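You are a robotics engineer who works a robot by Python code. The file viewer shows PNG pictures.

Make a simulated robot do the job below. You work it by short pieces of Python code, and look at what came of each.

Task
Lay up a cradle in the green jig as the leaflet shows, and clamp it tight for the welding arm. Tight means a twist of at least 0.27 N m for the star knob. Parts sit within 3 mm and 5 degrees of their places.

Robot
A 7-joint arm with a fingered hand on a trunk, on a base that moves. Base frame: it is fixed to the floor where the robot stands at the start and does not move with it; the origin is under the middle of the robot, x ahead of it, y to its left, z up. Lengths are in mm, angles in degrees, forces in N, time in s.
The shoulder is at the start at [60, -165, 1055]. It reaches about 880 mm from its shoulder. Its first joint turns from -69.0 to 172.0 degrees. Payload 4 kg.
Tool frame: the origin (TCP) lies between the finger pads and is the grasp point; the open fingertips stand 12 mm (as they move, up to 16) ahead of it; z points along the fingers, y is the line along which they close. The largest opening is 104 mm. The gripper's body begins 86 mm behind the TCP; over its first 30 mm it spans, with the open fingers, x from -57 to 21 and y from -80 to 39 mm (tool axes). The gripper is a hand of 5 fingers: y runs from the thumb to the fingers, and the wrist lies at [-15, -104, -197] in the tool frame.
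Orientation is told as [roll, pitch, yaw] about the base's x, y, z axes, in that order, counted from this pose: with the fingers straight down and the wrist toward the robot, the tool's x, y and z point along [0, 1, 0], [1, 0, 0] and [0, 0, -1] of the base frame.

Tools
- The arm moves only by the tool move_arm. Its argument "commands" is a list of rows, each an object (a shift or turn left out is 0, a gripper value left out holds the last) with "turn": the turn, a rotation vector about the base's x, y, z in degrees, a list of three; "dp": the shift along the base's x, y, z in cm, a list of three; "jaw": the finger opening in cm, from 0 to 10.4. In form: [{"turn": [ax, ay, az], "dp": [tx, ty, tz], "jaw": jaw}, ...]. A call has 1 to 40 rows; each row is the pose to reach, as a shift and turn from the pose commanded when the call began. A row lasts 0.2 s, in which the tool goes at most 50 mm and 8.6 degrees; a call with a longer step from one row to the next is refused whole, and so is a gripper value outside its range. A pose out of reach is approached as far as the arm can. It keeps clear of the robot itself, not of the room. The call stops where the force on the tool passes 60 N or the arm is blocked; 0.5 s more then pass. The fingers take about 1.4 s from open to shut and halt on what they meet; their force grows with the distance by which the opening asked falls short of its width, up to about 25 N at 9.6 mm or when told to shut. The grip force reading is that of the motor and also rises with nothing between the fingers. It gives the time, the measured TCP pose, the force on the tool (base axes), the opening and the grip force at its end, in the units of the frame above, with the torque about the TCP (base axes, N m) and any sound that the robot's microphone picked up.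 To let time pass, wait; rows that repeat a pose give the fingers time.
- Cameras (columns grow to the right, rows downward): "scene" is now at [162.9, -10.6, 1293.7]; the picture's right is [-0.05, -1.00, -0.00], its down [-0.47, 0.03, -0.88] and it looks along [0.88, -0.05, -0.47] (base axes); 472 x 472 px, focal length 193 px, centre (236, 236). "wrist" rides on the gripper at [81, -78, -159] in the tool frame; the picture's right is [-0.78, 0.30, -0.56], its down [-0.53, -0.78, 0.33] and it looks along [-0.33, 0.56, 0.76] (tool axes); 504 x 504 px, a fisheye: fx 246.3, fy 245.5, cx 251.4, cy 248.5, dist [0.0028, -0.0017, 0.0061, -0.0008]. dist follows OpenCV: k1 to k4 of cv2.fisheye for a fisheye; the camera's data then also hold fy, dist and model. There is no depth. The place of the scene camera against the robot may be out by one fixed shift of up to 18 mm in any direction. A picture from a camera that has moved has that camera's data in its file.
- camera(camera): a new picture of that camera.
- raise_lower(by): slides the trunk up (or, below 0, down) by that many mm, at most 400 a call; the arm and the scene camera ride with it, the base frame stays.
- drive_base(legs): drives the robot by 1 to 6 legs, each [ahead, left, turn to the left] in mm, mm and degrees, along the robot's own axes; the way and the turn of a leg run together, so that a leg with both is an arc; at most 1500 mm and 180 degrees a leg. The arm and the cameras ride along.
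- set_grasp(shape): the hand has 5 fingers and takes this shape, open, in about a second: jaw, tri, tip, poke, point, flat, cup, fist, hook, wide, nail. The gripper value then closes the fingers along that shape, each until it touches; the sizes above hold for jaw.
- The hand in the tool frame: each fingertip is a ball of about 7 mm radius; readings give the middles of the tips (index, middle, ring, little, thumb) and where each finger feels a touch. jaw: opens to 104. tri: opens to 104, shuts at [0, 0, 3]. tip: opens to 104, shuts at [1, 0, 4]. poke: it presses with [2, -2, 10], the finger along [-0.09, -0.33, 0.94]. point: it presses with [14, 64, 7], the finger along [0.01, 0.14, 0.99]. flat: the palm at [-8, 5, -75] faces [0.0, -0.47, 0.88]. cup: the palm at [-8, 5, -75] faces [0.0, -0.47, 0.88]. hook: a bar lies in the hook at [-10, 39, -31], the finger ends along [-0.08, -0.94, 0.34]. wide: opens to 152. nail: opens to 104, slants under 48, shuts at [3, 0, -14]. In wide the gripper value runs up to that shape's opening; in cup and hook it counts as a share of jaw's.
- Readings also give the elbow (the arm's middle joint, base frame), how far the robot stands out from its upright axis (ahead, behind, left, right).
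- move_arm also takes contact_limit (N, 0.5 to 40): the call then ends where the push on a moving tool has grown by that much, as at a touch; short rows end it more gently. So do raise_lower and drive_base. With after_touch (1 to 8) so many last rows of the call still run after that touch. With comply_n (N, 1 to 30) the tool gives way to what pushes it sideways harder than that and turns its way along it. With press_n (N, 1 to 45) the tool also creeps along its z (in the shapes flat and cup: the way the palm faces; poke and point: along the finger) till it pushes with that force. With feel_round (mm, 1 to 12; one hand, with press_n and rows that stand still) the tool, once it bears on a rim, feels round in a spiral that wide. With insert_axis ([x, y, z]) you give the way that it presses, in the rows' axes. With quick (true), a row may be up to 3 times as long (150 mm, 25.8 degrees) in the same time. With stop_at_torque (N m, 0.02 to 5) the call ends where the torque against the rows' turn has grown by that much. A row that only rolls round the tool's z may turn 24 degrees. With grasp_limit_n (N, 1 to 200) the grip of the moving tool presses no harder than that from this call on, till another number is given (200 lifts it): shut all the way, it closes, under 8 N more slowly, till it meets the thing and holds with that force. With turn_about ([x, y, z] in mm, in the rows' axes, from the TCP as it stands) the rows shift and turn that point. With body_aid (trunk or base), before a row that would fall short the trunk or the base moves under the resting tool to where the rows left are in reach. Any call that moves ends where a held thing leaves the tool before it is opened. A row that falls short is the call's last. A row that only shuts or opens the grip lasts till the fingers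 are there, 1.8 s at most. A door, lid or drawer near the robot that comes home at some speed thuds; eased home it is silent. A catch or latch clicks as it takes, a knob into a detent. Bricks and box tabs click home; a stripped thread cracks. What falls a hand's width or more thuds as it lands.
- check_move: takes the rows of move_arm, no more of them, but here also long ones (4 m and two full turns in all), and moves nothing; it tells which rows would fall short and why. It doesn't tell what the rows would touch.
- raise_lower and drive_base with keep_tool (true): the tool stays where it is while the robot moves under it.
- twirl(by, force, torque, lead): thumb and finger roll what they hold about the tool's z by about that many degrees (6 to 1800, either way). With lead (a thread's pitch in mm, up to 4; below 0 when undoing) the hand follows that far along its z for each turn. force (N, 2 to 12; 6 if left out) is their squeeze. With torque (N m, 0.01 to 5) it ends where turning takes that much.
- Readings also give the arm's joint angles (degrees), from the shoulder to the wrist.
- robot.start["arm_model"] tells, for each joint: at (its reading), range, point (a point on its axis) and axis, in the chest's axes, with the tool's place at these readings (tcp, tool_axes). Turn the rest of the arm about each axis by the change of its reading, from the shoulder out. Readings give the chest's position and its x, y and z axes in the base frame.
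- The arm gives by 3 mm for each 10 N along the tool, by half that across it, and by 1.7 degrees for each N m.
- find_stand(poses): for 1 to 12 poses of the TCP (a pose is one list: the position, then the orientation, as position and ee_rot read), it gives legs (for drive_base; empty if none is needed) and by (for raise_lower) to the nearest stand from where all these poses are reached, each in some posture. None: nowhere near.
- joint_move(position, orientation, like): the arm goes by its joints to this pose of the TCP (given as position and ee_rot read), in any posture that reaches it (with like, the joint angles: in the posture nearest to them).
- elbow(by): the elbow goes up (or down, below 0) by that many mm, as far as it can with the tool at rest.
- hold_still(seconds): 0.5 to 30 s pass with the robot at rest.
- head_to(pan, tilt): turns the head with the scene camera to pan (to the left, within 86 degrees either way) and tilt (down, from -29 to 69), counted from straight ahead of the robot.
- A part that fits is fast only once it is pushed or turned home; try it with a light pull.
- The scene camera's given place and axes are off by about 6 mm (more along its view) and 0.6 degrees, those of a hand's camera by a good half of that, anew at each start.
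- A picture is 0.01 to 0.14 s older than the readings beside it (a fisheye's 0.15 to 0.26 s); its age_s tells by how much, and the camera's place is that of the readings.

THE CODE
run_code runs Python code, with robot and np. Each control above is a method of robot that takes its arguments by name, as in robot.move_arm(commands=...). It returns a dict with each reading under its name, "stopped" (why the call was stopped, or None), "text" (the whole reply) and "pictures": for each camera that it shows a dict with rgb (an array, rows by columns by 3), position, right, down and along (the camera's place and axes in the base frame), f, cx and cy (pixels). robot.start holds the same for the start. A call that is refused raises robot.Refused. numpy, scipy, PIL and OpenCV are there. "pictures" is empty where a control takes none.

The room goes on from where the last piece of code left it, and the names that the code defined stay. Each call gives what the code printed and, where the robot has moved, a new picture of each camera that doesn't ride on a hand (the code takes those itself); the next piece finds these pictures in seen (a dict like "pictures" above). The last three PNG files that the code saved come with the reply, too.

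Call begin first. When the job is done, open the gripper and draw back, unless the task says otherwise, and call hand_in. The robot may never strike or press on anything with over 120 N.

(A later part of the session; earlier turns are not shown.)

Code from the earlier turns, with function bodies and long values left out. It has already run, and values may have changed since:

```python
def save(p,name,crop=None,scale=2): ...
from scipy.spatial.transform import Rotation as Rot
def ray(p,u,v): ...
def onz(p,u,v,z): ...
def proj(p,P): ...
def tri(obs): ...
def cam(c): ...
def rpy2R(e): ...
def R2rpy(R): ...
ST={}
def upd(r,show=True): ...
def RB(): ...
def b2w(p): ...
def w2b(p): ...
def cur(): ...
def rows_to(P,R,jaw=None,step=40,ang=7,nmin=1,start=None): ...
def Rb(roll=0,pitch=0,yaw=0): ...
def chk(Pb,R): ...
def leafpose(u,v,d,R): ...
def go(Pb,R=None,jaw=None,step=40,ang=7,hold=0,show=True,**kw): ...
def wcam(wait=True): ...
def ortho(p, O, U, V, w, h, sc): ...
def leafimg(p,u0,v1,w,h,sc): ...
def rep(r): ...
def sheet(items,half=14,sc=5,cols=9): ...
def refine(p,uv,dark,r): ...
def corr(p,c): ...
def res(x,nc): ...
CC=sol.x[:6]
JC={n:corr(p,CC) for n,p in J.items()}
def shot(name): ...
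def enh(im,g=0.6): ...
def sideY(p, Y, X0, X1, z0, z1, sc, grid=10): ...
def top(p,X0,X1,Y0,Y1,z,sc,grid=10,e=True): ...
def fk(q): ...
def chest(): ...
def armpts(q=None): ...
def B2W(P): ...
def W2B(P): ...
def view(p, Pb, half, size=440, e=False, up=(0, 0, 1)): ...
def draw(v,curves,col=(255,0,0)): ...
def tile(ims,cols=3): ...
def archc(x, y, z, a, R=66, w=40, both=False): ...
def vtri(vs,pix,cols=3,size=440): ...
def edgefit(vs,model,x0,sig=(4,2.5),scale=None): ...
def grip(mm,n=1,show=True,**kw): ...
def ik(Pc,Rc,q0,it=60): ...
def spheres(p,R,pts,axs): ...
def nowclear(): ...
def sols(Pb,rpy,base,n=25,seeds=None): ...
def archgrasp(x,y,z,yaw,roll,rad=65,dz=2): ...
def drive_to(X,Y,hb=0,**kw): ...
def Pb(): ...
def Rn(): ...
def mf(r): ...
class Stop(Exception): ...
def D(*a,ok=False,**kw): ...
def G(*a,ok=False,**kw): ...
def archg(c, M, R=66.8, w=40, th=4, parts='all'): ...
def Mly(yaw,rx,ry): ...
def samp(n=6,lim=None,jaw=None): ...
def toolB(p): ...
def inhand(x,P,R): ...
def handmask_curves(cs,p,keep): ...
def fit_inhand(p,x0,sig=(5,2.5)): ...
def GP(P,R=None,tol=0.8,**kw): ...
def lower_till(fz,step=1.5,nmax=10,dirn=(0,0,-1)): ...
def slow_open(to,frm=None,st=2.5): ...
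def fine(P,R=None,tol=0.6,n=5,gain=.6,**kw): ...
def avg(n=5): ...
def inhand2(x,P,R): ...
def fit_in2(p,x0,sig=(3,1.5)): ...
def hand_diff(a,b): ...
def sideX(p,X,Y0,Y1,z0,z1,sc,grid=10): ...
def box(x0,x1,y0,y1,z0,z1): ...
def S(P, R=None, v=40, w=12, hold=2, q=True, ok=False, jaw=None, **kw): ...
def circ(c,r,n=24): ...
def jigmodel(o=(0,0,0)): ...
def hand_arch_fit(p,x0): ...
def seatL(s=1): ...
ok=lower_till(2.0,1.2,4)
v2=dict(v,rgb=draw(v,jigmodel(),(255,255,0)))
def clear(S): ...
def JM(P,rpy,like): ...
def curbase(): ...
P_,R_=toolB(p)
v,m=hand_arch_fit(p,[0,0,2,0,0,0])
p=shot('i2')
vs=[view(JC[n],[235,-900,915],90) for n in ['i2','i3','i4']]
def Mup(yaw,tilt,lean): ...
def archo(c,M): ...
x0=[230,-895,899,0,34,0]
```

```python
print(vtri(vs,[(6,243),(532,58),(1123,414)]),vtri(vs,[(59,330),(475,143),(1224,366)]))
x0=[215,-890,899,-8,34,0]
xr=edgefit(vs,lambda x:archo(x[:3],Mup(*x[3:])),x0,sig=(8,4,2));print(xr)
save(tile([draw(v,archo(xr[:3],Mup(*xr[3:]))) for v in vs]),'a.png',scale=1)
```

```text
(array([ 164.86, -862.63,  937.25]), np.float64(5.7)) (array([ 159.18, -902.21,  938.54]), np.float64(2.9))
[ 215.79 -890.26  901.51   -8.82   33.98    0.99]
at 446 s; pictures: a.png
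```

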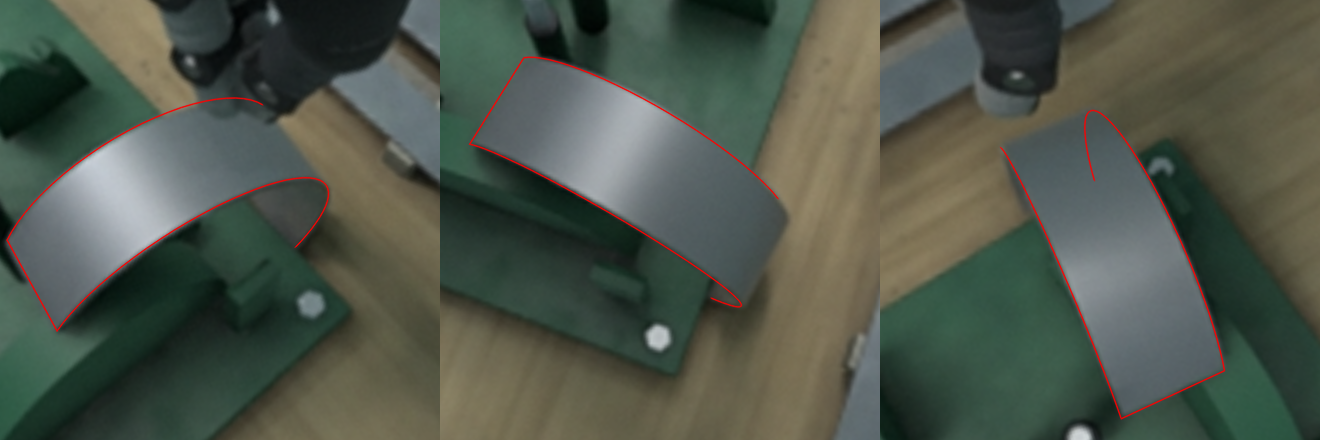

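```python
M=Mup(*xr[3:]);ax_,sp_,cr_=M.T
Rg=np.array([np.cross(ax_,-cr_),ax_,-cr_]).T;Pg=xr[:3]+66.9*cr_;print(Pg,R2rpy(Rg))
s_=sols(Pg,Rg,curbase(),n=5,seeds=[np.array(ST['joint angles'])]);print(s_[:2])
S(Pg+cr_*60+[0,0,15],Rg,v=80,w=25)
S(Pg+cr_*30,Rg,v=40);shot('i5')
vs=[view(JC[n],[225,-895,925],90) for n in ['i3','i4','i5']]
xr=edgefit(vs,lambda x:archo(x[:3],Mup(*x[3:])),xr,sig=(3,1.5));print(xr)
save(tile([draw(v,archo(xr[:3],Mup(*xr[3:]))) for v in vs]),'a.png',scale=1)
```

```text
[ 252.59 -896.94  956.98] [33.98 -0.99 81.18]
[(109, {'leaf': 453, 'back': 198, 'right': 111, 'table': 133, 'jig': 109}, array([  54.,   51.,  -54.,   20.,  111., -108.,  -88.]), array([  75., -910., 1213.]), np.float64(7.0)), (109, {'leaf': 453, 'back': 198, 'right': 111, 'table': 133, 'jig': 109}, array([  53.,   51.,  -51.,   21.,  108., -108.,  -87.]), array([  75., -909., 1212.]), np.float64(7.0))]
t 449.7 stop None | Pb [ 286.95 -902.22 1023.6 ] rpy [33.5 -0.9 80.8] F [-0.3  0.2 -0.3] T [0. 0. 0.] open 57.3 ff 0.0 elb [  95. -902. 1247.]
    ['mean force: [0.07, 0.28, 0.28]']
    q [64.0, 50.5, -52.1, 16.7, 103.9, -114.1, -84.6] {'leaf': 446, 'back': 168, 'right': 109, 'table': 201, 'jig': 183}
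t 452.1 stop None | Pb [ 270.62 -901.62  980.  ] rpy [34.1 -1.2 81. ] F [ 0.1 -0.6 -0.1] T [ 0.01 -0.    0.03] open 57.3 ff 0.1 elb [  89. -905. 1234.]
    ['mean force: [-0.2, 0.1, -0.3]']
    q [62.4, 51.9, -75.6, 18.0, 126.3, -108.0, -88.2] {'leaf': 451, 'back': 181, 'right': 108, 'table': 157, 'jig': 139}
[ 216.51 -890.34  903.06   -8.7    34.07    0.91]
at 453 s; pictures: scene, a.png
```

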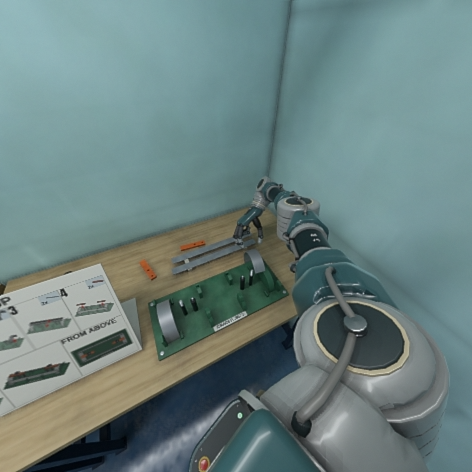

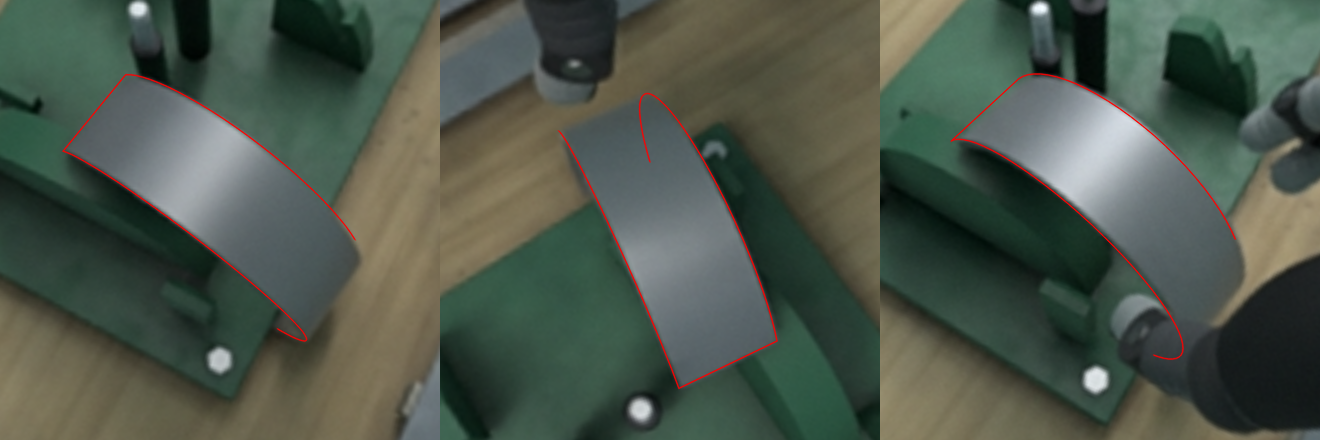

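```python
xr[:3]=[216.2,-890.3,902.0]
M=Mup(*xr[3:]);ax_,sp_,cr_=M.T
Rg=np.array([np.cross(ax_,-cr_),ax_,-cr_]).T;Pg=xr[:3]+66.8*cr_
S(Pg+cr_*1,Rg,v=25,contact_limit=3)
grip(46,2)
fine(Pg,Rg)
grip(0,2,grasp_limit_n=10)
avg(2)
p=shot('i6');P_,R_=toolB(p);v,m=hand_arch_fit(p,[0,0,2,0,0,0])
save(draw(v,archg(*inhand2([0,0,2,0,0,0],P_,R_))),'a.png',scale=1)
```

```text
t 455.6 stop None | Pb [ 250.91 -895.28  958.8 ] rpy [34.  -0.6 81.7] F [ 0.8 -0.1  0.3] T [ 0.01 -0.01  0.01] open 57.3 ff 0.1 elb [  62. -938. 1229.]
    ['mean force: [0.2, 0.13, -0.09]']
    q [56.7, 57.9, -73.5, 32.2, 128.2, -101.5, -84.0] {'leaf': 464, 'back': 200, 'right': 117, 'table': 138, 'jig': 112}
t 456.9 stop None | Pb [ 250.98 -895.4   958.7 ] rpy [34.  -0.6 81.6] F [0.5 0.5 0.2] T [-0.02  0.01 -0.02] open 45.4 ff 0.1 elb [  62. -938. 1229.]
    ['mean force: [0.04, -0.38, 0.01]']
   tips [[7.4, 30.7, 3.3], [-9.3, 29.8, 4.4], [-24.4, -7.2, -56.6], [-35.7, -7.9, -62.2], [-0.8, -30.8, 2.9]]
fine 3 [ 253.6  -896.41  957.7 ] [34.1 -1.2 81. ]
t 461.1 stop None | Pb [ 253.69 -896.44  957.5 ] rpy [34.1 -1.2 81. ] F [-0.3 -0.1 -0.1] T [ 0.02  0.   -0.04] open 34.7 ff 9.8 elb [  68. -936. 1229.]
    ['mean force: [0.07, -0.11, 0.15]', 'touch: [[8.7, 19.9, 3.3], [-7.8, 18.3, 4.0], -, -, [-0.9, -20.8, 2.8]]']
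   tips [[9.7, 24.4, 4.1], [-9.3, 23.4, 4.1], [-25.2, -7.1, -62.3], [-36.0, -9.2, -66.9], [0.3, -25.6, 3.1]]
461.9 op 34.7 touch [[9.4, 20.0, 3.9], [-8.2, 18.8, 4.0], [-0.0, -20.0, 3.5]] tips [[9.7, 24.4, 4.1], [-9.3, 23.4, 4.1], [0.3, -25.6, 3.1]]
at 463 s; pictures: scene, a.png
```

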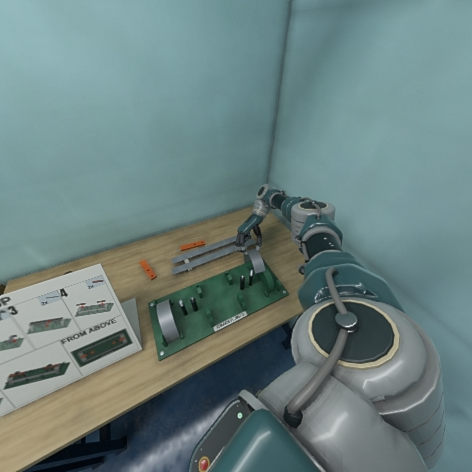

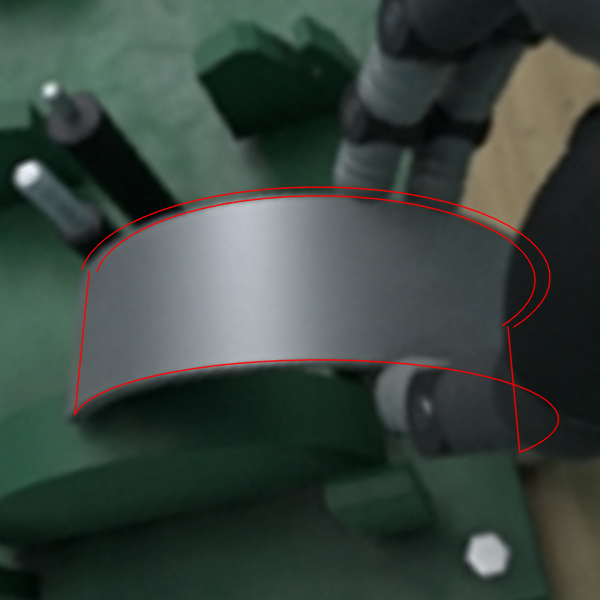

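```python
slow_open(45)
Pg2=Pg-cr_*2.0
fine(Pg2,Rg,tol=.5)
grip(0,2,grasp_limit_n=10)
avg(2)
p=shot('i7');P_,R_=toolB(p);v,m=hand_arch_fit(p,[0,0,2,0,0,0])
print((Pb()-Pg)@cr_)
save(draw(v,archg(*inhand2([0,0,2,0,0,0],P_,R_))),'a.png',scale=1)
```

```text
t 464.5 stop None | Pb [ 253.6  -896.41  957.7 ] rpy [34.1 -1.2 81. ] F [-0.3 -0.2 -0.8] T [-0.01 -0.04  0.01] open 43.3 ff 0.2 elb [  68. -936. 1229.]
    ['mean force: [0.13, -0.09, -0.25]']
fine 4 [ 251.4 -897.1  955.3] [34.1 -1.  81.4]
t 470.6 stop None | Pb [ 251.4 -897.1  954.8] rpy [34.1 -1.  81.4] F [ 0.8  0.8 -0.5] T [ 0.03 -0.02 -0.05] open 34.7 ff 9.6 elb [  67. -935. 1226.]
    ['mean force: [-0.21, -0.14, 0.29]', 'touch: [[9.2, 19.9, 2.5], [-8.4, 20.3, 2.9], -, -, [-0.5, -20.3, 1.8]]']
   tips [[8.6, 23.9, 4.0], [-9.5, 23.8, 2.9], [-24.9, -6.6, -63.1], [-36.0, -7.8, -67.9], [0.0, -26.4, 3.2]]
471.3 op 34.7 touch [[8.9, 19.9, 2.9], [-8.6, 20.2, 3.0], [-0.3, -20.4, 1.6]] tips [[8.6, 23.9, 4.0], [-9.5, 23.8, 2.9], [0.0, -26.4, 3.2]]
-2.8997013646057037
at 472 s; pictures: scene, a.png
```

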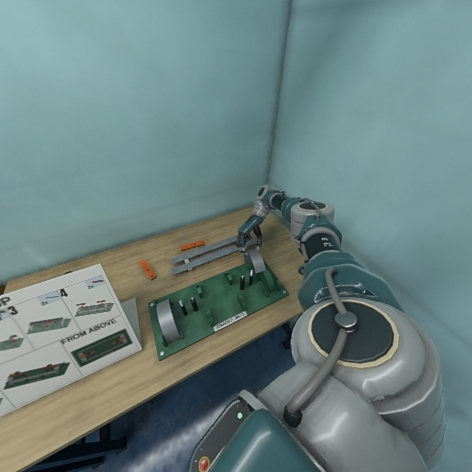

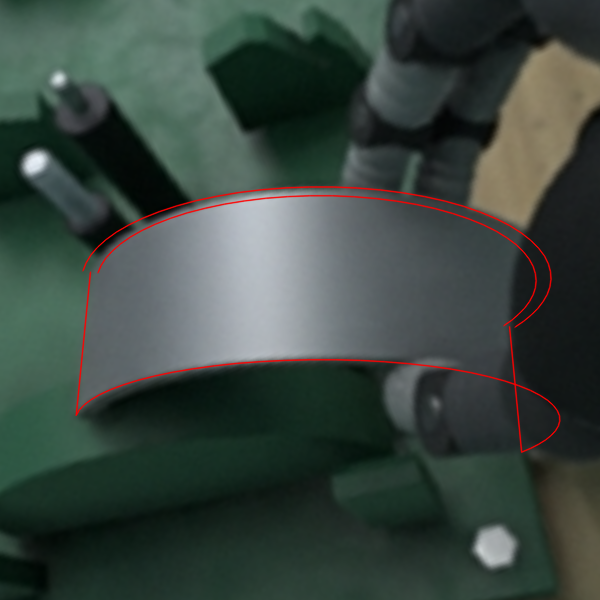

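```python
P0=Pb()
S(P0+[2,0,10],None,v=20,hold=1,q=False)
S([240,-898,1000],[14,0,86],v=40,w=16,hold=0,q=False)
S([205,-903,1014],[0,0,90],v=40,w=16,hold=0,q=False)
S([166,-904,1008],[0,0,90],v=40,hold=1)
S([166,-904,985],[0,0,90],v=25,hold=1,q=False)
p=shot('i8');P_,R_=toolB(p)
v=view(p,[150,-890,900],110,700,up=(0,1,0))
v3,m=hand_arch_fit(p,[0,0,2,0,0,0])
save(draw(dict(v,rgb=draw(v,jigmodel((0,0,1.5)),(255,255,0))),archg(*inhand2([0,0,1,0,0,0],P_,R_))),'a.png',scale=1.4)
save(view(cam('scene'),[166,-904,920],100,600)['rgb'],'b.png',scale=1)
```

```text
t 473.2 stop None | Pb [ 253.6  -897.77  964.2 ] rpy [34.1 -1.  81.5] F [ 0.2  0.1 -1.7] T [0.01 0.01 0.05] open 34.3 ff 9.9 elb [  67. -939. 1233.]
    ['touch: [[9.5, 18.9, 3.4], [-9.0, 19.2, 2.7], -, -, [0.2, -19.2, 1.9]]']
t 476.3 stop None | Pb [ 240.67 -898.   1001.5 ] rpy [14.3  0.  85.8] F [ 0.3  0.7 -2.8] T [-0.   -0.01  0.  ] open 34.2 ff 9.7 elb [  -11. -1020.  1291.]
    ['touch: [[8.2, 19.7, 3.6], [-8.6, 19.7, 2.4], -, -, [-0.1, -19.4, 1.8]]']
t 478.2 stop None | Pb [ 202.48 -904.21 1014.4 ] rpy [-0.4 -0.2 90.1] F [ 0.5 -0.1 -3.4] T [ 0.01  0.02 -0.02] open 34.2 ff 9.6 elb [  -74. -1053.  1343.]
    ['touch: [[8.0, 18.8, 3.6], [-9.7, 19.1, 4.5], -, -, [-0.4, -20.7, 2.4]]']
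t 480.1 stop None | Pb [ 167.18 -903.04 1008.1 ] rpy [-0.1  0.2 90. ] F [-0.9  0.6 -3.4] T [ 0.01  0.01 -0.02] open 34.2 ff 10.3 elb [  -94. -1055.  1365.]
    ['touch: [[8.0, 19.5, 4.4], [-8.3, 18.6, 3.8], -, -, [-0.1, -20.1, 2.3]]']
    q [43.6, 99.0, -72.7, 96.1, 136.6, -57.9, -97.5] {'leaf': 459, 'back': 382, 'right': 85, 'table': 214, 'jig': 134}
t 482.0 stop None | Pb [ 166.77 -903.02  984.  ] rpy [ 0.1  0.1 90. ] F [ 1.  -0.3 -2.6] T [-0.01  0.   -0.01] open 33.7 ff 10.4 elb [  -88. -1055.  1354.]
    ['touch: [[8.9, 19.5, 4.0], [-9.2, 20.0, 4.0], -, -, [0.4, -20.5, 0.8]]']
at 483 s; pictures: scene, a.png, b.png
```

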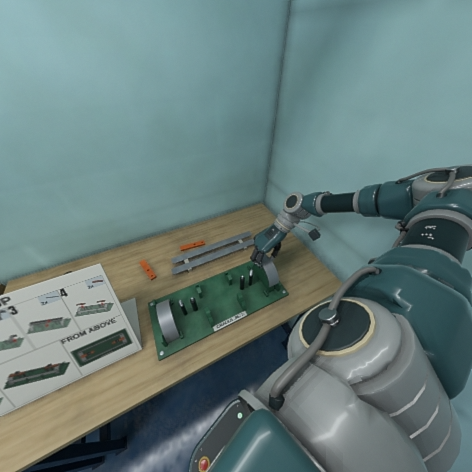

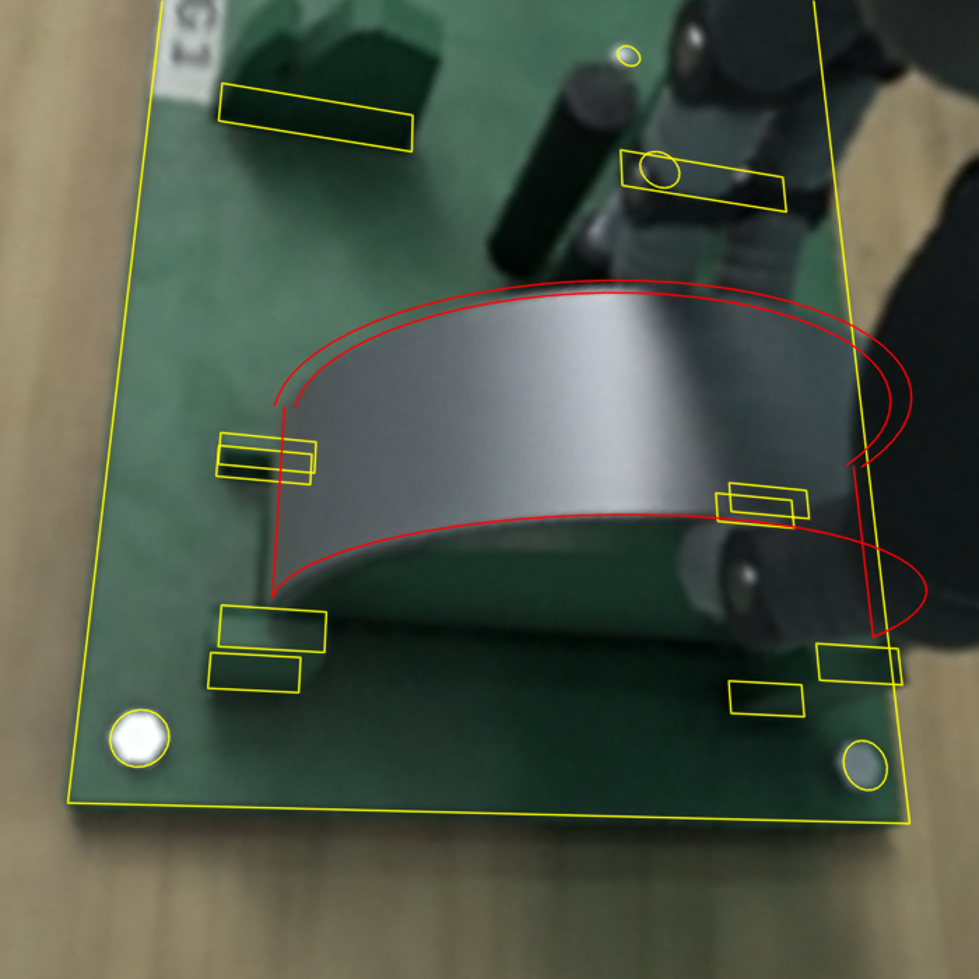

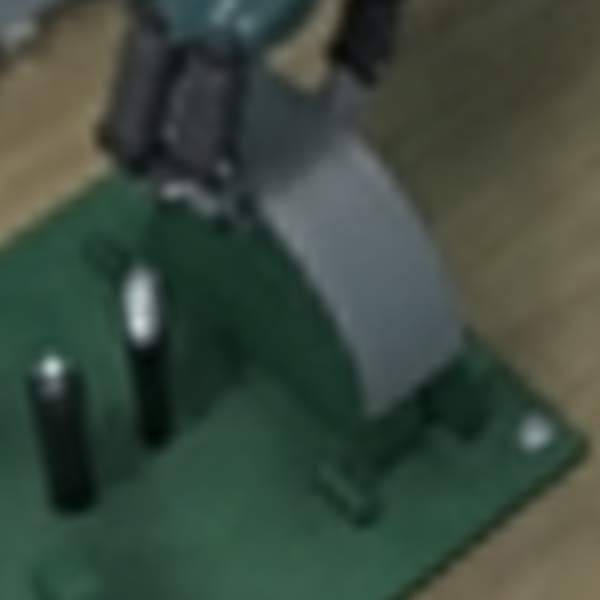

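```python
S([166,-902,965],[0,0,90],v=15,hold=1,contact_limit=2.5,q=False)
S([166,-903,951],[0,0,90],v=15,hold=2,contact_limit=2.5,q=False)
ok=lower_till(1.0,1.8,9);print(ok,ST.get('touch'))
p=shot('i9')
v=view(p,[150,-895,900],90,600,up=(0,1,0))
v2=dict(v,rgb=draw(v,jigmodel((0,0,1.5)),(255,255,0)))
save(np.hstack([draw(v2,[c+[0,0,1.5] for c in seatL(-1)]),view(cam('scene'),[150,-904,905],80,600)['rgb']]),'a.png',scale=1)
```

```text
t 485.0 stop stopped in row 9: the force on the tool changed by as much as was asked; the commanded pose now lies on the row's line, as far along as the tool got | Pb [ 166.65 -902.04  970.4 ] rpy [ 0.2 -0.1 90. ] F [ 0.8 -0.  -2.1] T [ 0.08 -0.01  0.03] open 27.5 ff 10.0 elb [  -83. -1054.  1352.]
    ['touch: [[9.0, 13.6, 1.3], [-8.0, 13.3, 0.4], -, -, [1.1, -21.0, -20.2]]', "stopped in row 9: the force on the tool changed by as much as was asked; the commanded pose now lies on the row's line, as far along as the tool got"]
Traceback (most recent call last):
  File "code74", line 2, in <module>
    S([166,-902,965],[0,0,90],v=15,hold=1,contact_limit=2.5,q=False)
    ~^^^^^^^^^^^^^^^^^^^^^^^^^^^^^^^^^^^^^^^^^^^^^^^^^^^^^^^^^^^^^^^
  File "code49", line 13, in S
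    if (r['stopped'] or 'out of reach' in r['text']) and not ok: raise Stop(str(r['stopped']))
                                                                 ^^^^^^^^^^^^^^^^^^^^^^^^^^^^^
Stop: stopped in row 9: the force on the tool changed by as much as was asked; the commanded pose now lies on the row's line, as far along as the tool got
at 485 s; pictures: scene
```

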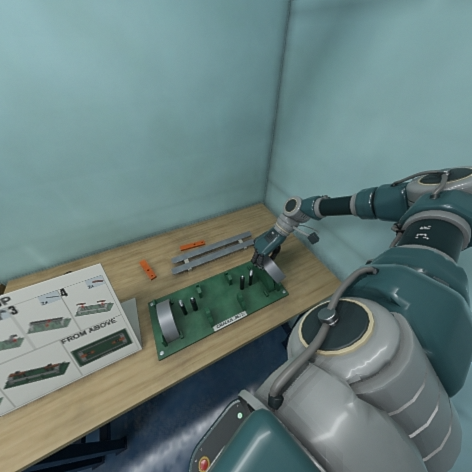

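```python
p=shot('i9');P_,R_=toolB(p)
print(ST['touch'],ST['fingertips'],ST['ft_force'])
v=view(p,[150,-905,920],110,700,up=(0,1,0))
save(np.hstack([v['rgb'],view(cam('scene'),[166,-914,930],100,700)['rgb']]),'a.png',scale=1)
```

```text
[[9.3, 13.7, 1.0], [-9.1, 13.2, -0.3], None, None, [-0.4, -21.3, -20.0]] [[9.6, 18.1, 3.3], [-9.1, 19.4, 2.6], [-25.3, -4.3, -66.1], [-36.5, -6.3, -70.4], [-1.2, -16.7, 0.5]] [-0.5, 1.2, -1.6]
at 486 s; pictures: scene, a.png
```

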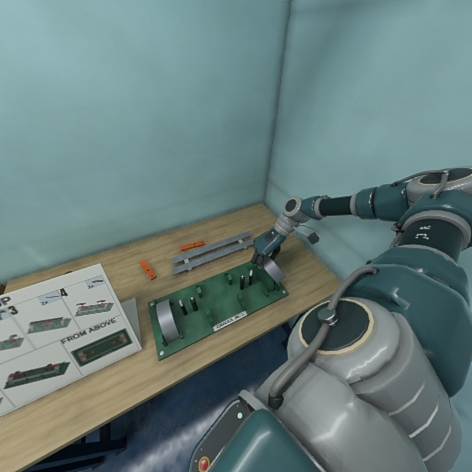

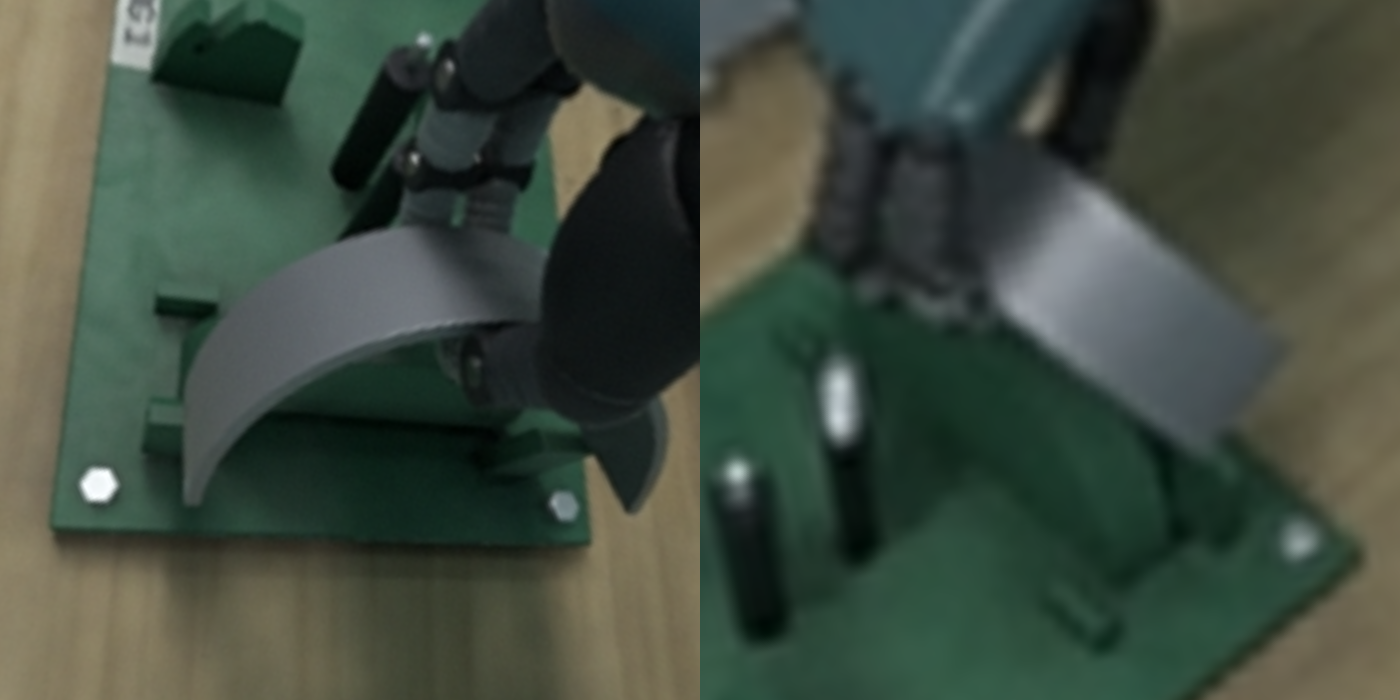

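```python
def fit_in3(p,x0,sig=(6,3,1.5)):
    P,R=toolB(p);c,M=inhand2(x0,P,R);v=view(p,c+M[:,2]*35,100,600,up=R@[0,1,0])
    def model(x):
        c,M=inhand2(x,P,R);t=np.linspace(0,np.pi,60);ax,sp,cr=M.T
        e=lambda s,r: c+s*20*ax+r*np.cos(t)[:,None]*sp+r*np.sin(t)[:,None]*cr
        return [e(1,66.8)[3:34],e(-1,62.8)[:34],e(-1,62.8)[51:],np.array([e(1,62.8)[-1],e(-1,62.8)[-1]])]
    x=edgefit([v],model,x0,sig=sig,scale=[1.5,1.5,1.5,3,3,3]);return x,draw(dict(v,rgb=draw(v,model(x0),(0,255,0))),model(x))
xh,im=fit_in3(JC['i9'],[0,-3,-11.5,30,0,0]);print(xh)
c_,M_=inhand2(xh,*toolB(JC['i9']));print(c_,M_,[ (c_+s*20*M_[:,0]+t*65*M_[:,1]) for s in(-1,1) for t in(-1,1)])
save(im,'a.png',scale=1.3)
for rpy in[(0,-20,90),(0,-30,90)]:
    s_=sols([166,-900,955],rpy,curbase(),n=6,seeds=[np.array(ST['joint angles'])]);print(rpy,[o[1:] for o in s_[::2]])
```

```text
[  1.28  -1.63 -12.6   35.49  -0.77  -2.14]
[ 166.77 -941.19  930.18] [[-0.03 -1.   -0.02]
 [ 0.81 -0.04  0.58]
 [-0.58  0.    0.82]] [array([ 232.38, -954.95,  941.63]), array([ 102.48, -960.02,  941.89]), array([ 231.06, -922.37,  918.46]), array([ 101.16, -927.43,  918.73])]
(0, -20, 90) []
(0, -30, 90) [({'leaf': 503, 'back': 370, 'right': 54, 'table': 126, 'jig': 79}, array([  -9.,   79.,  -26.,   65.,  162.,  -82., -126.]), array([  -75., -1038.,  1260.]), np.float64(2.0))]
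at 486 s; pictures: a.png
```

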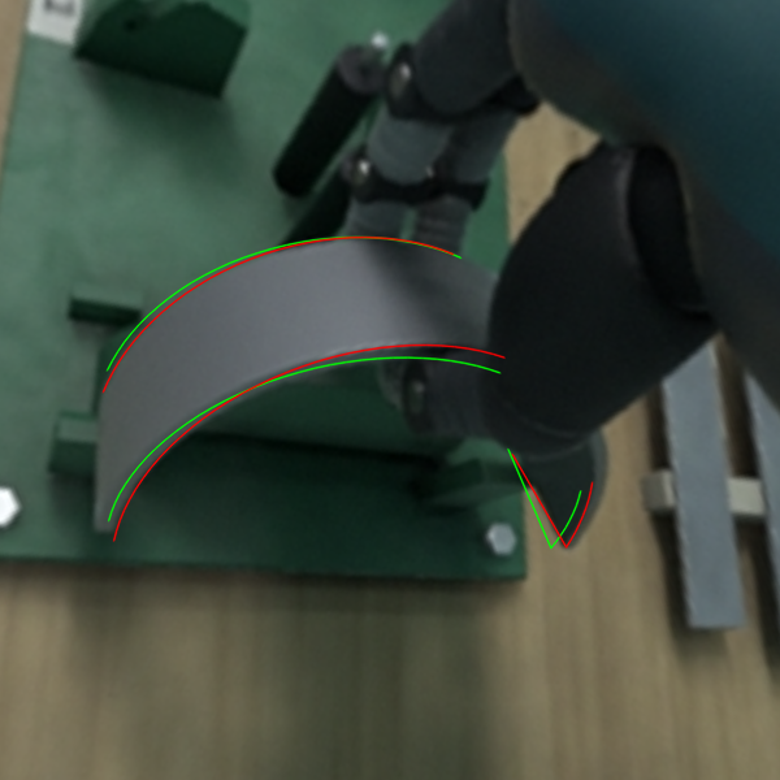

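```python
print(curbase(),ST['joint angles'])
for base in[curbase(),(-290,-590,0,1337),(-290,-590,0,1260),(-290,-640,0,1280),(-290,-590,-10,1280),(-330,-620,0,1280),(-290,-590,18,1220)]:
    s_=[o for o in sols([166,-900,960],(0,-30,90),base,n=14,seeds=[np.array([30,60,-40,70,120,-80,-100.])]) if o[2][5]<0]
    s_=sorted(s_,key=lambda o:-o[4])
    print(np.round(base),len(s_),[ (o[0],o[2].astype(int).tolist(),o[3].astype(int).tolist()) for o in s_[:1]+s_[-1:]])
```

```text
(np.float64(-288.7078990871832), np.float64(-588.6094112437082), 17.9, 1334.9) [41.5, 95.8, -75.8, 93.1, 138.4, -54.8, -101.9]
[-289. -589.   18. 1335.] 13 [(53, [-18, 66, 5, 66, 140, -89, -113], [-109, -1028, 1202]), (54, [-11, 79, -23, 66, 162, -82, -125], [-76, -1039, 1264])]
[-290 -590    0 1337] 14 [(53, [34, 59, -47, 60, 138, -88, -111], [-114, -1036, 1192]), (52, [24, 49, -18, 60, 118, -98, -103], [-123, -1006, 1139])]
[-290 -590    0 1260] 14 [(52, [32, 64, -37, 70, 137, -89, -100], [-132, -1053, 1136]), (53, [51, 70, -68, 70, 151, -84, -107], [-122, -1064, 1182])]
[-290 -640    0 1280] 14 [(49, [25, 59, -28, 77, 130, -85, -94], [-137, -1087, 1121]), (52, [18, 44, -3, 77, 111, -99, -86], [-135, -1037, 1055])]
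[-290 -590  -10 1280] 14 [(52, [46, 50, -48, 62, 130, -93, -100], [-131, -1036, 1130]), (52, [37, 42, -24, 62, 114, -102, -94], [-129, -1006, 1086])]
[-330 -620    0 1280] 14 [(52, [41, 58, -47, 63, 136, -87, -100], [-132, -1061, 1145]), (53, [54, 61, -70, 63, 149, -83, -107], [-122, -1071, 1181])]
[-290 -590   18 1220] 1 [(52, [-45, 73, 36, 79, 147, -88, -102], [-130, -1054, 1149]), (52, [-45, 73, 36, 79, 147, -88, -102], [-130, -1054, 1149])]
at 486 s; pictures: none, as the robot has not moved
```

```python
S(Pb()+[0,3,15],None,v=20,hold=1)
rep(upd(robot.elbow(by=-110),False));print(ST['joint angles'],nowclear())
assert ST['opening']>20
S([166,-897,986],[0,-16,90],v=20,w=10,hold=1)
S([166,-895,986],[0,-31,90],v=20,w=10,hold=2)
p=shot('k1')
xh,im=fit_in3(p,[1,-2,-12,32,0,0]);print(xh)
c_,M_=inhand2(xh,*toolB(p));print(c_,M_,[ (c_+s*20*M_[:,0]+t*65*M_[:,1]) for s in(-1,1) for t in(-1,1)])
save(np.hstack([im,view(cam('scene'),[166,-904,930],100,600)['rgb']]),'a.png',scale=1)
```

```text
t 487.7 stop None | Pb [ 166.01 -900.38  986.1 ] rpy [ 0.2  0.  90. ] F [-0.5  0.1 -1.9] T [ 0.07 -0.01 -0.01] open 23.6 ff 9.3 elb [  -88. -1052.  1356.]
    ['touch: [[9.2, 12.7, -1.3], [-7.9, 11.7, -0.8], -, -, [1.4, -20.0, -25.0]]']
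    q [42.2, 97.1, -74.4, 94.8, 137.6, -55.8, -99.7] {'leaf': 456, 'back': 382, 'right': 86, 'table': 191, 'jig': 114}
t 490.2 stop None | Pb [ 165.56 -900.14  986.4 ] rpy [ 0.2 -0.1 90. ] F [-1.  -0.5 -3. ] T [ 0.1  -0.02  0.01] open 7.6 ff 10.0 elb [  -98. -1054.  1337.]
    ['touch: [[7.6, 2.8, -2.6], [-7.8, 4.8, -3.2], -, -, [1.9, -14.1, -33.0]]', 'out of reach, approached as far as the arm can: row 1']
[57.0, 98.4, -84.7, 96.3, 134.3, -59.2, -96.0] {'leaf': 455, 'back': 384, 'right': 84, 'table': 190, 'jig': 112}
Traceback (most recent call last):
  File "code78", line 4, in <module>
    assert ST['opening']>20
           ^^^^^^^^^^^^^^^^
AssertionError
at 490 s; pictures: scene
```

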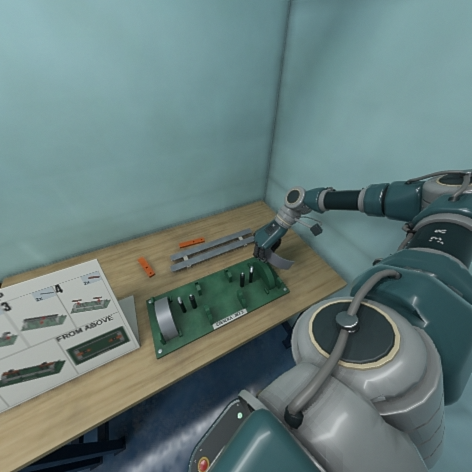

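```python
r=upd(robot.move_arm(commands=[{'dp':[0,0,0]}]),False);rep(r);print(r['fingertips'])
p=dict(cam('wrist'));p['tcp']=cur();p=corr(p,CC);JC['k1']=p
v=view(p,[160,-915,960],120,700,up=(0,1,0))
save(np.hstack([v['rgb'],view(cam('scene'),[166,-920,960],110,700)['rgb']]),'a.png',scale=1)
```

```text
t 490.5 stop None | Pb [ 165.63 -900.26  986.4 ] rpy [ 0.2 -0.1 90. ] F [ 0.8  0.4 -3.7] T [ 0.05  0.02 -0.05] open 6.9 ff 9.8 elb [  -98. -1054.  1337.]
    ['mean force: [-0.27, -0.01, -3.06]', 'touch: [[8.0, 2.9, -2.7], [-8.6, 4.3, -3.3], -, -, [1.5, -14.0, -32.7]]']
[[8.4, 6.0, 2.6], [-8.5, 5.4, 1.5], [-25.3, -4.3, -66.1], [-36.5, -6.3, -70.4], [-1.0, -5.5, 0.9]]
at 491 s; pictures: scene, a.png
```

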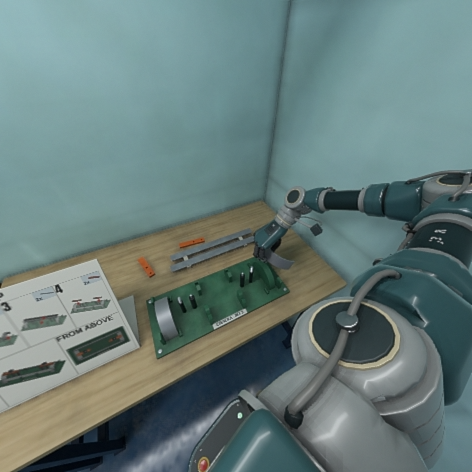

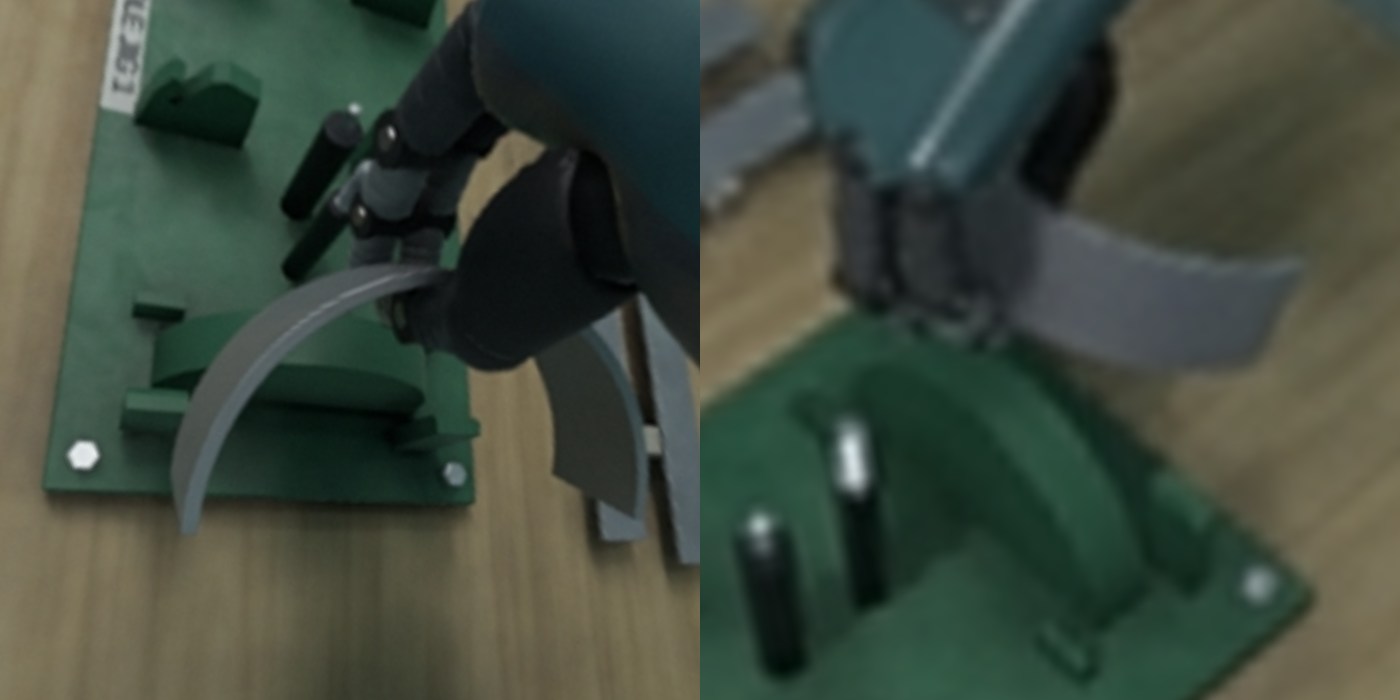

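```python
def path_check(poses,base,q0=None):
    q=np.array(ST['joint angles'] if q0 is None else q0,float)
    X,Y,h,zc=base;C=Rot.from_euler('z',h,degrees=True).as_matrix();c=np.array([X,Y,zc])
    for P,rpy in poses:
        Rt=rpy2R(rpy) if len(np.shape(rpy))==1 else rpy
        q,ok=ik(C.T@(np.array(P)-c),C.T@Rt,q,it=150)
        p,R,pts,axs=fk(q);print(P,rpy if len(np.shape(rpy))==1 else '',ok,q.round(),(C@pts[3]+c).round(),clear(spheres(C@p+c,C@R,pts@C.T+c,axs@C.T)))
poses=[([166,-900,1020],(0,0,90)),([166,-920,1020],(0,0,45)),([150,-1030,1000],(0,0,10)),([140,-1045,980],(0,-30,5)),([130,-1045,950],(0,-60,5)),([130,-1045,925],(0,-75,5)),([110,-1045,930],(0,0,5))]
path_check(poses,curbase())
path_check(poses[2:],(-400,-590,0,1250))
rows=[]
for P,rpy in poses[:-1]: rows+=rows_to(b2w(P),RB()@rpy2R(rpy),step=9999,ang=999)
print(robot.check_move(commands=rows)['text'])
```

```text
[166, -900, 1020] (0, 0, 90) True [ 59. 100. -82.  96. 134. -64. -94.] [ -110. -1056.  1341.] {'leaf': 460, 'back': 383, 'right': 86, 'table': 223, 'jig': 142}
[166, -920, 1020] (0, 0, 45) True [ 50. 112. -82. 110. 133. -29. -59.] [ -162. -1055.  1391.] {'leaf': 484, 'back': 420, 'right': 87, 'table': 223, 'jig': 152}
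[150, -1030, 1000] (0, 0, 10) True [ 41. 118. -89. 106. 140.  -9. -43.] [ -177. -1047.  1424.] {'leaf': 509, 'back': 454, 'right': 68, 'table': 203, 'jig': 184}
[140, -1045, 980] (0, -30, 5) True [ 112.  143. -129.  105.  134.  -15.  -73.] [ -341. -1004.  1205.] {'leaf': 509, 'back': 513, 'right': 67, 'table': 151, 'jig': 159}
[130, -1045, 950] (0, -60, 5) False [ 137.  145. -133.   88.  162.  -43. -128.] [-286. -975. 1111.] {'leaf': 509, 'back': 463, 'right': 40, 'table': 112, 'jig': 126}
[130, -1045, 925] (0, -75, 5) False [ 149.  145. -132.   72.  162.  -64. -136.] [-239. -961. 1078.] {'leaf': 509, 'back': 457, 'right': -1, 'table': 76, 'jig': 119}
[110, -1045, 930] (0, 0, 5) True [  57.  115. -111.  104.  162.   -2.  -70.] [ -189. -1058.  1380.] {'leaf': 509, 'back': 496, 'right': 72, 'table': 133, 'jig': 141}
[150, -1030, 1000] (0, 0, 10) True [ 65.  80. -70.  88.  89. -48.  -4.] [ -269. -1083.  1226.] {'leaf': 525, 'back': 454, 'right': 59, 'table': 203, 'jig': 184}
[140, -1045, 980] (0, -30, 5) True [ 52.  92. -80.  98. 108.   5. -20.] [ -330. -1092.  1248.] {'leaf': 548, 'back': 513, 'right': 49, 'table': 151, 'jig': 159}
[130, -1045, 950] (0, -60, 5) True [ 44.  82. -95.  87.  88.  57.  -2.] [ -296. -1086.  1204.] {'leaf': 541, 'back': 549, 'right': 47, 'table': 63, 'jig': 132}
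[130, -1045, 925] (0, -75, 5) True [ 39.  70. -97.  71.  88.  80.   2.] [ -258. -1064.  1145.] {'leaf': 532, 'back': 551, 'right': 47, 'table': -5, 'jig': 124}
[110, -1045, 930] (0, 0, 5) True [ 57.  85. -76.  92.  84. -35.   4.] [ -296. -1088.  1229.] {'leaf': 529, 'back': 496, 'right': 53, 'table': 133, 'jig': 141}
would fall short: row 5, 6 (row 5: joint 2, 5 at its end (1 is at the shoulder); short by 23.0 mm and 24.0 degrees; another posture of the arm reaches the last pose; with body_aid the robot looks for a place from which the rows are in reach)
fingertips at the last pose, as now bent (base frame): [[899.0, -1057.0, 929.0], [906.0, -1074.0, 929.0], [849.0, -1114.0, 937.0], [848.0, -1127.0, 937.0], [899.0, -1068.0, 918.0]]
at 491 s; pictures: scene
```

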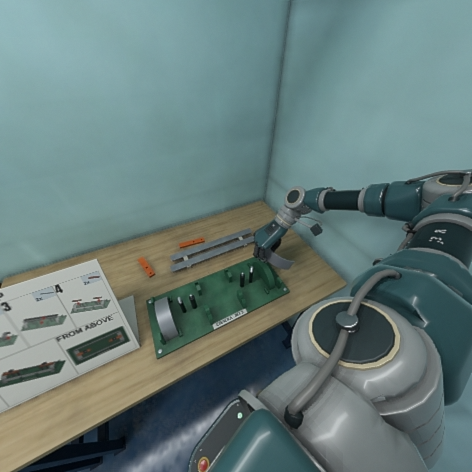

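```python
S([166,-915,1005],[0,0,70],v=30,w=14,hold=0)
S([166,-1005,990],[0,0,30],v=45,w=16,hold=0)
S([160,-1015,925],[0,0,25],v=45,w=16,hold=1)
assert mf(ST)[2]<-1.2
drive_to(-400,-545,0,keep_tool=True);print(ST['joint angles'])
rep(upd(robot.raise_lower(by=-110,keep_tool=True),False));print(ST['joint angles'],nowclear())
p=shot('k2');print(ST['touch'])
save(np.hstack([view(p,Pb()+[-20,-10,0],120,700,up=Rn()[:,1])['rgb'],view(cam('scene'),Pb(),140,700)['rgb']]),'a.png',scale=1)
```

```text
t 493.8 stop None | Pb [ 166.74 -913.04 1004.9 ] rpy [ 0.2 -0.3 70.1] F [-0.1  0.6 -2.3] T [0.06 0.01 0.02] open 5.3 ff 10.4 elb [ -135. -1062.  1356.]
    ['touch: [[8.0, 3.0, -2.4], -, -, -, [2.5, -13.4, -31.5]]']
    q [56.0, 105.5, -84.9, 102.0, 136.4, -47.0, -82.5] {'leaf': 474, 'back': 405, 'right': 79, 'table': 208, 'jig': 135}
t 498.1 stop None | Pb [  165.9  -1005.75   987.8 ] rpy [-0.6  0.2 29.9] F [-0.2 -0.2 -2.4] T [ 0.04 -0.05 -0.03] open 3.4 ff 10.0 elb [ -169. -1061.  1388.]
    ['touch: [[8.6, 2.3, -2.4], -, -, -, [1.8, -12.5, -31.0]]']
    q [51.0, 113.5, -91.2, 102.3, 141.6, -22.3, -62.7] {'leaf': 509, 'back': 430, 'right': 65, 'table': 194, 'jig': 163}
t 500.9 stop None | Pb [  158.7  -1015.26   925.4 ] rpy [ 0.4  0.  25.3] F [ 0.5 -0.8 -2. ] T [ 0.04 -0.02  0.01] open 2.8 ff 10.3 elb [ -162. -1064.  1348.]
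    ['touch: [[8.0, 2.2, -2.6], -, -, -, [3.1, -13.3, -31.2]]']
    q [63.5, 108.9, -108.3, 97.8, 144.0, -16.9, -66.2] {'leaf': 507, 'back': 438, 'right': 62, 'table': 131, 'jig': 124}
t 506.9 stop None | Pb [  160.17 -1016.96   925.8 ] rpy [ 0.5  0.  25.1] F [ 0.8  0.4 -2.5] T [ 0.01 -0.08 -0.02] open 2.6 ff 9.6 elb [ -209. -1021.  1276.]
    ['touch: [[7.6, 3.4, -3.9], -, -, -, [2.9, -12.0, -30.0]]']
base in bench [-395.95 -546.73    0.  ] 0.10000000000000142 chest z 1316.0 {'leaf': 527, 'back': 437, 'right': 59, 'table': 131, 'jig': 124}
[76.7, 69.6, -107.4, 65.1, 133.8, -33.2, -55.8]
t 509.2 stop None | Pb [  159.47 -1015.5    925.9 ] rpy [ 0.5  0.  25.1] F [-1.1  1.  -2.8] T [ 0.   -0.03 -0.03] open 2.6 ff 9.6 elb [ -239. -1036.  1206.]
    ['touch: [[8.0, 3.3, -2.7], -, -, -, [2.3, -11.8, -30.5]]']
[93.2, 76.1, -108.4, 74.0, 119.0, -44.4, -40.4] {'leaf': 525, 'back': 437, 'right': 58, 'table': 133, 'jig': 125}
[[6.5, 1.3, -1.7], None, None, None, [-0.7, -0.3, 0.0]]
at 510 s; pictures: scene, a.png
```

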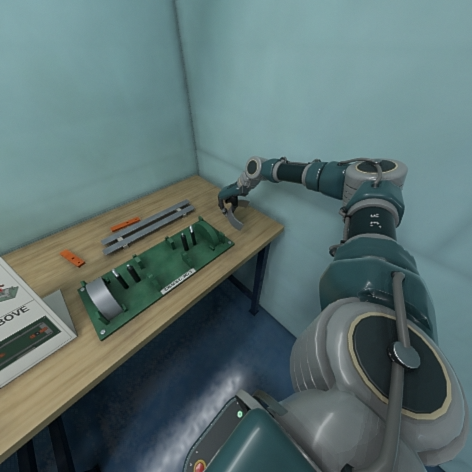

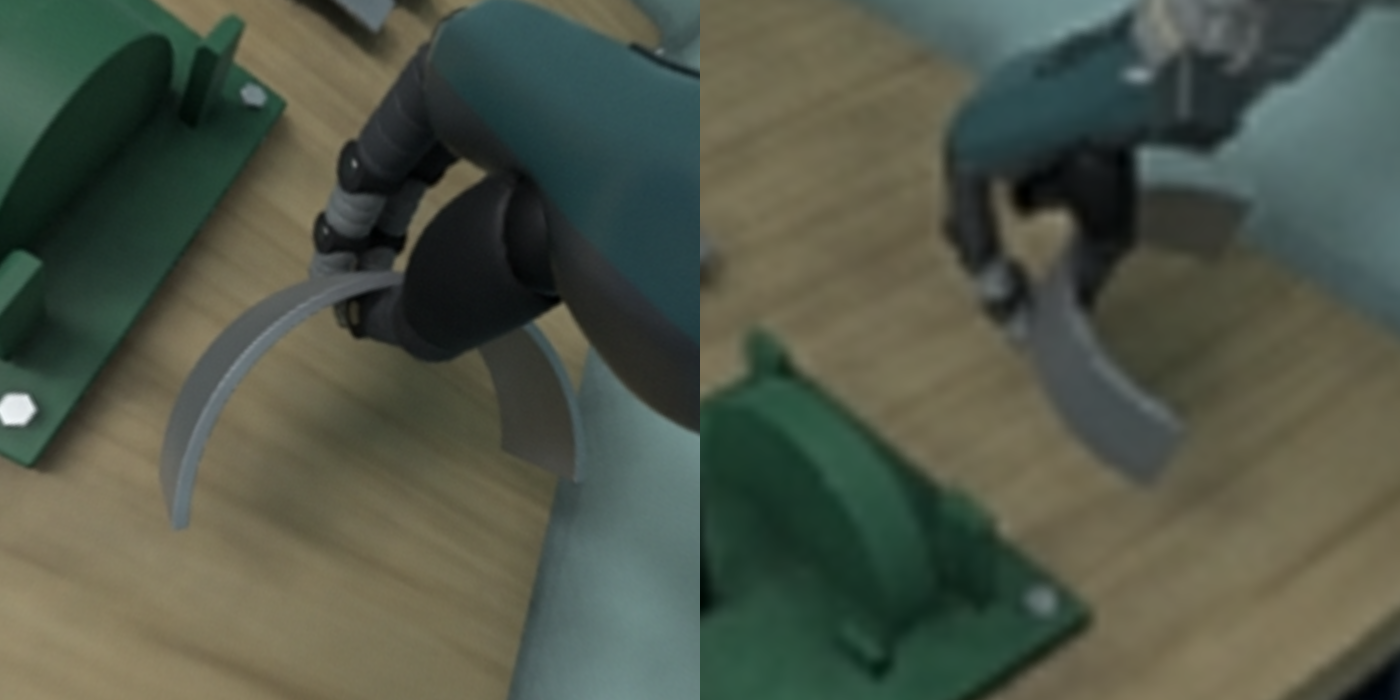

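```python
poses=[([145,-1040,930],(0,-10,5)),([135,-1043,940],(0,-35,2)),([125,-1043,945],(0,-62,2))]
path_check(poses,curbase())
for P,rpy in poses:
    S(P,rpy,v=30,w=12,hold=1)
    assert nowclear()['right']>25 and mf(ST)[2]<-1
p=shot('k3')
xh,im=fit_in3(p,[1,-5,-18,64,0,0]);print(xh)
c_,M_=inhand2(xh,*toolB(p));print(c_,M_,[ (c_+s*20*M_[:,0]+t*65*M_[:,1]) for s in(-1,1) for t in(-1,1)])
save(np.hstack([im,view(cam('scene'),Pb(),140,600)['rgb']]),'a.png',scale=1)
```

```text
[145, -1040, 930] (0, -10, 5) True [  94.   86. -112.   86.  101.  -25.  -12.] [ -295. -1046.  1205.] {'leaf': 522, 'back': 478, 'right': 59, 'table': 125, 'jig': 131}
[135, -1043, 940] (0, -35, 2) True [  97.   94. -126.   94.   81.   11.    6.] [ -343. -1048.  1197.] {'leaf': 531, 'back': 525, 'right': 61, 'table': 104, 'jig': 130}
[125, -1043, 945] (0, -62, 2) True [  91.   86. -142.   88.   91.   60.    1.] [ -299. -1046.  1194.] {'leaf': 528, 'back': 556, 'right': 60, 'table': 55, 'jig': 127}
t 513.7 stop None | Pb [  146.23 -1040.31   931.1 ] rpy [ 0.3 -9.9  4.8] F [-0.2  0.3 -2.2] T [ 0.03 -0.08  0.01] open 0.1 ff 10.2 elb [ -298. -1048.  1202.]
    ['touch: [[8.7, 1.7, -3.2], -, -, -, [-1.2, 0.2, -0.2]]']
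    q [93.4, 86.3, -110.2, 87.3, 97.7, -26.6, -8.8] {'leaf': 519, 'back': 478, 'right': 63, 'table': 129, 'jig': 131}
t 521.1 stop None | Pb [  133.77 -1042.77   939.9 ] rpy [ -0.2 -35.    1.8] F [ 0.7  0.1 -2.1] T [ 0.03 -0.09  0.02] open 0.1 ff 9.9 elb [ -362. -1049.  1169.]
    ['touch: [[8.4, 2.6, -3.3], -, -, -, [-0.3, -1.5, -0.9]]']
    q [99.9, 97.1, -122.4, 97.5, 84.6, 4.3, 0.5] {'leaf': 529, 'back': 528, 'right': 64, 'table': 106, 'jig': 130}
t 525.7 stop None | Pb [  125.26 -1042.89   945.4 ] rpy [  0.2 -62.1   2. ] F [-0.1  0.6 -2.9] T [ 0.07 -0.08  0.03] open 0.1 ff 10.0 elb [ -328. -1050.  1171.]
    ['touch: [[8.3, 1.2, -3.6], -, -, -, [-1.5, -1.2, 0.4]]']
    q [90.0, 90.7, -134.1, 91.6, 87.7, 53.3, 0.3] {'leaf': 527, 'back': 557, 'right': 62, 'table': 57, 'jig': 127}
[  0.76  -3.35 -15.34  71.6   10.13 -11.16]
[   98.85 -1041.35   885.79] [[ 0.95 -0.27  0.17]
 [ 0.27  0.96 -0.02]
 [-0.16  0.07  0.98]] [array([   97.21, -1109.33,   884.71]), array([  62.56, -984.33,  893.34]), array([  135.13, -1098.38,   878.23]), array([ 100.49, -973.37,  886.86])]
at 526 s; pictures: scene, a.png
```

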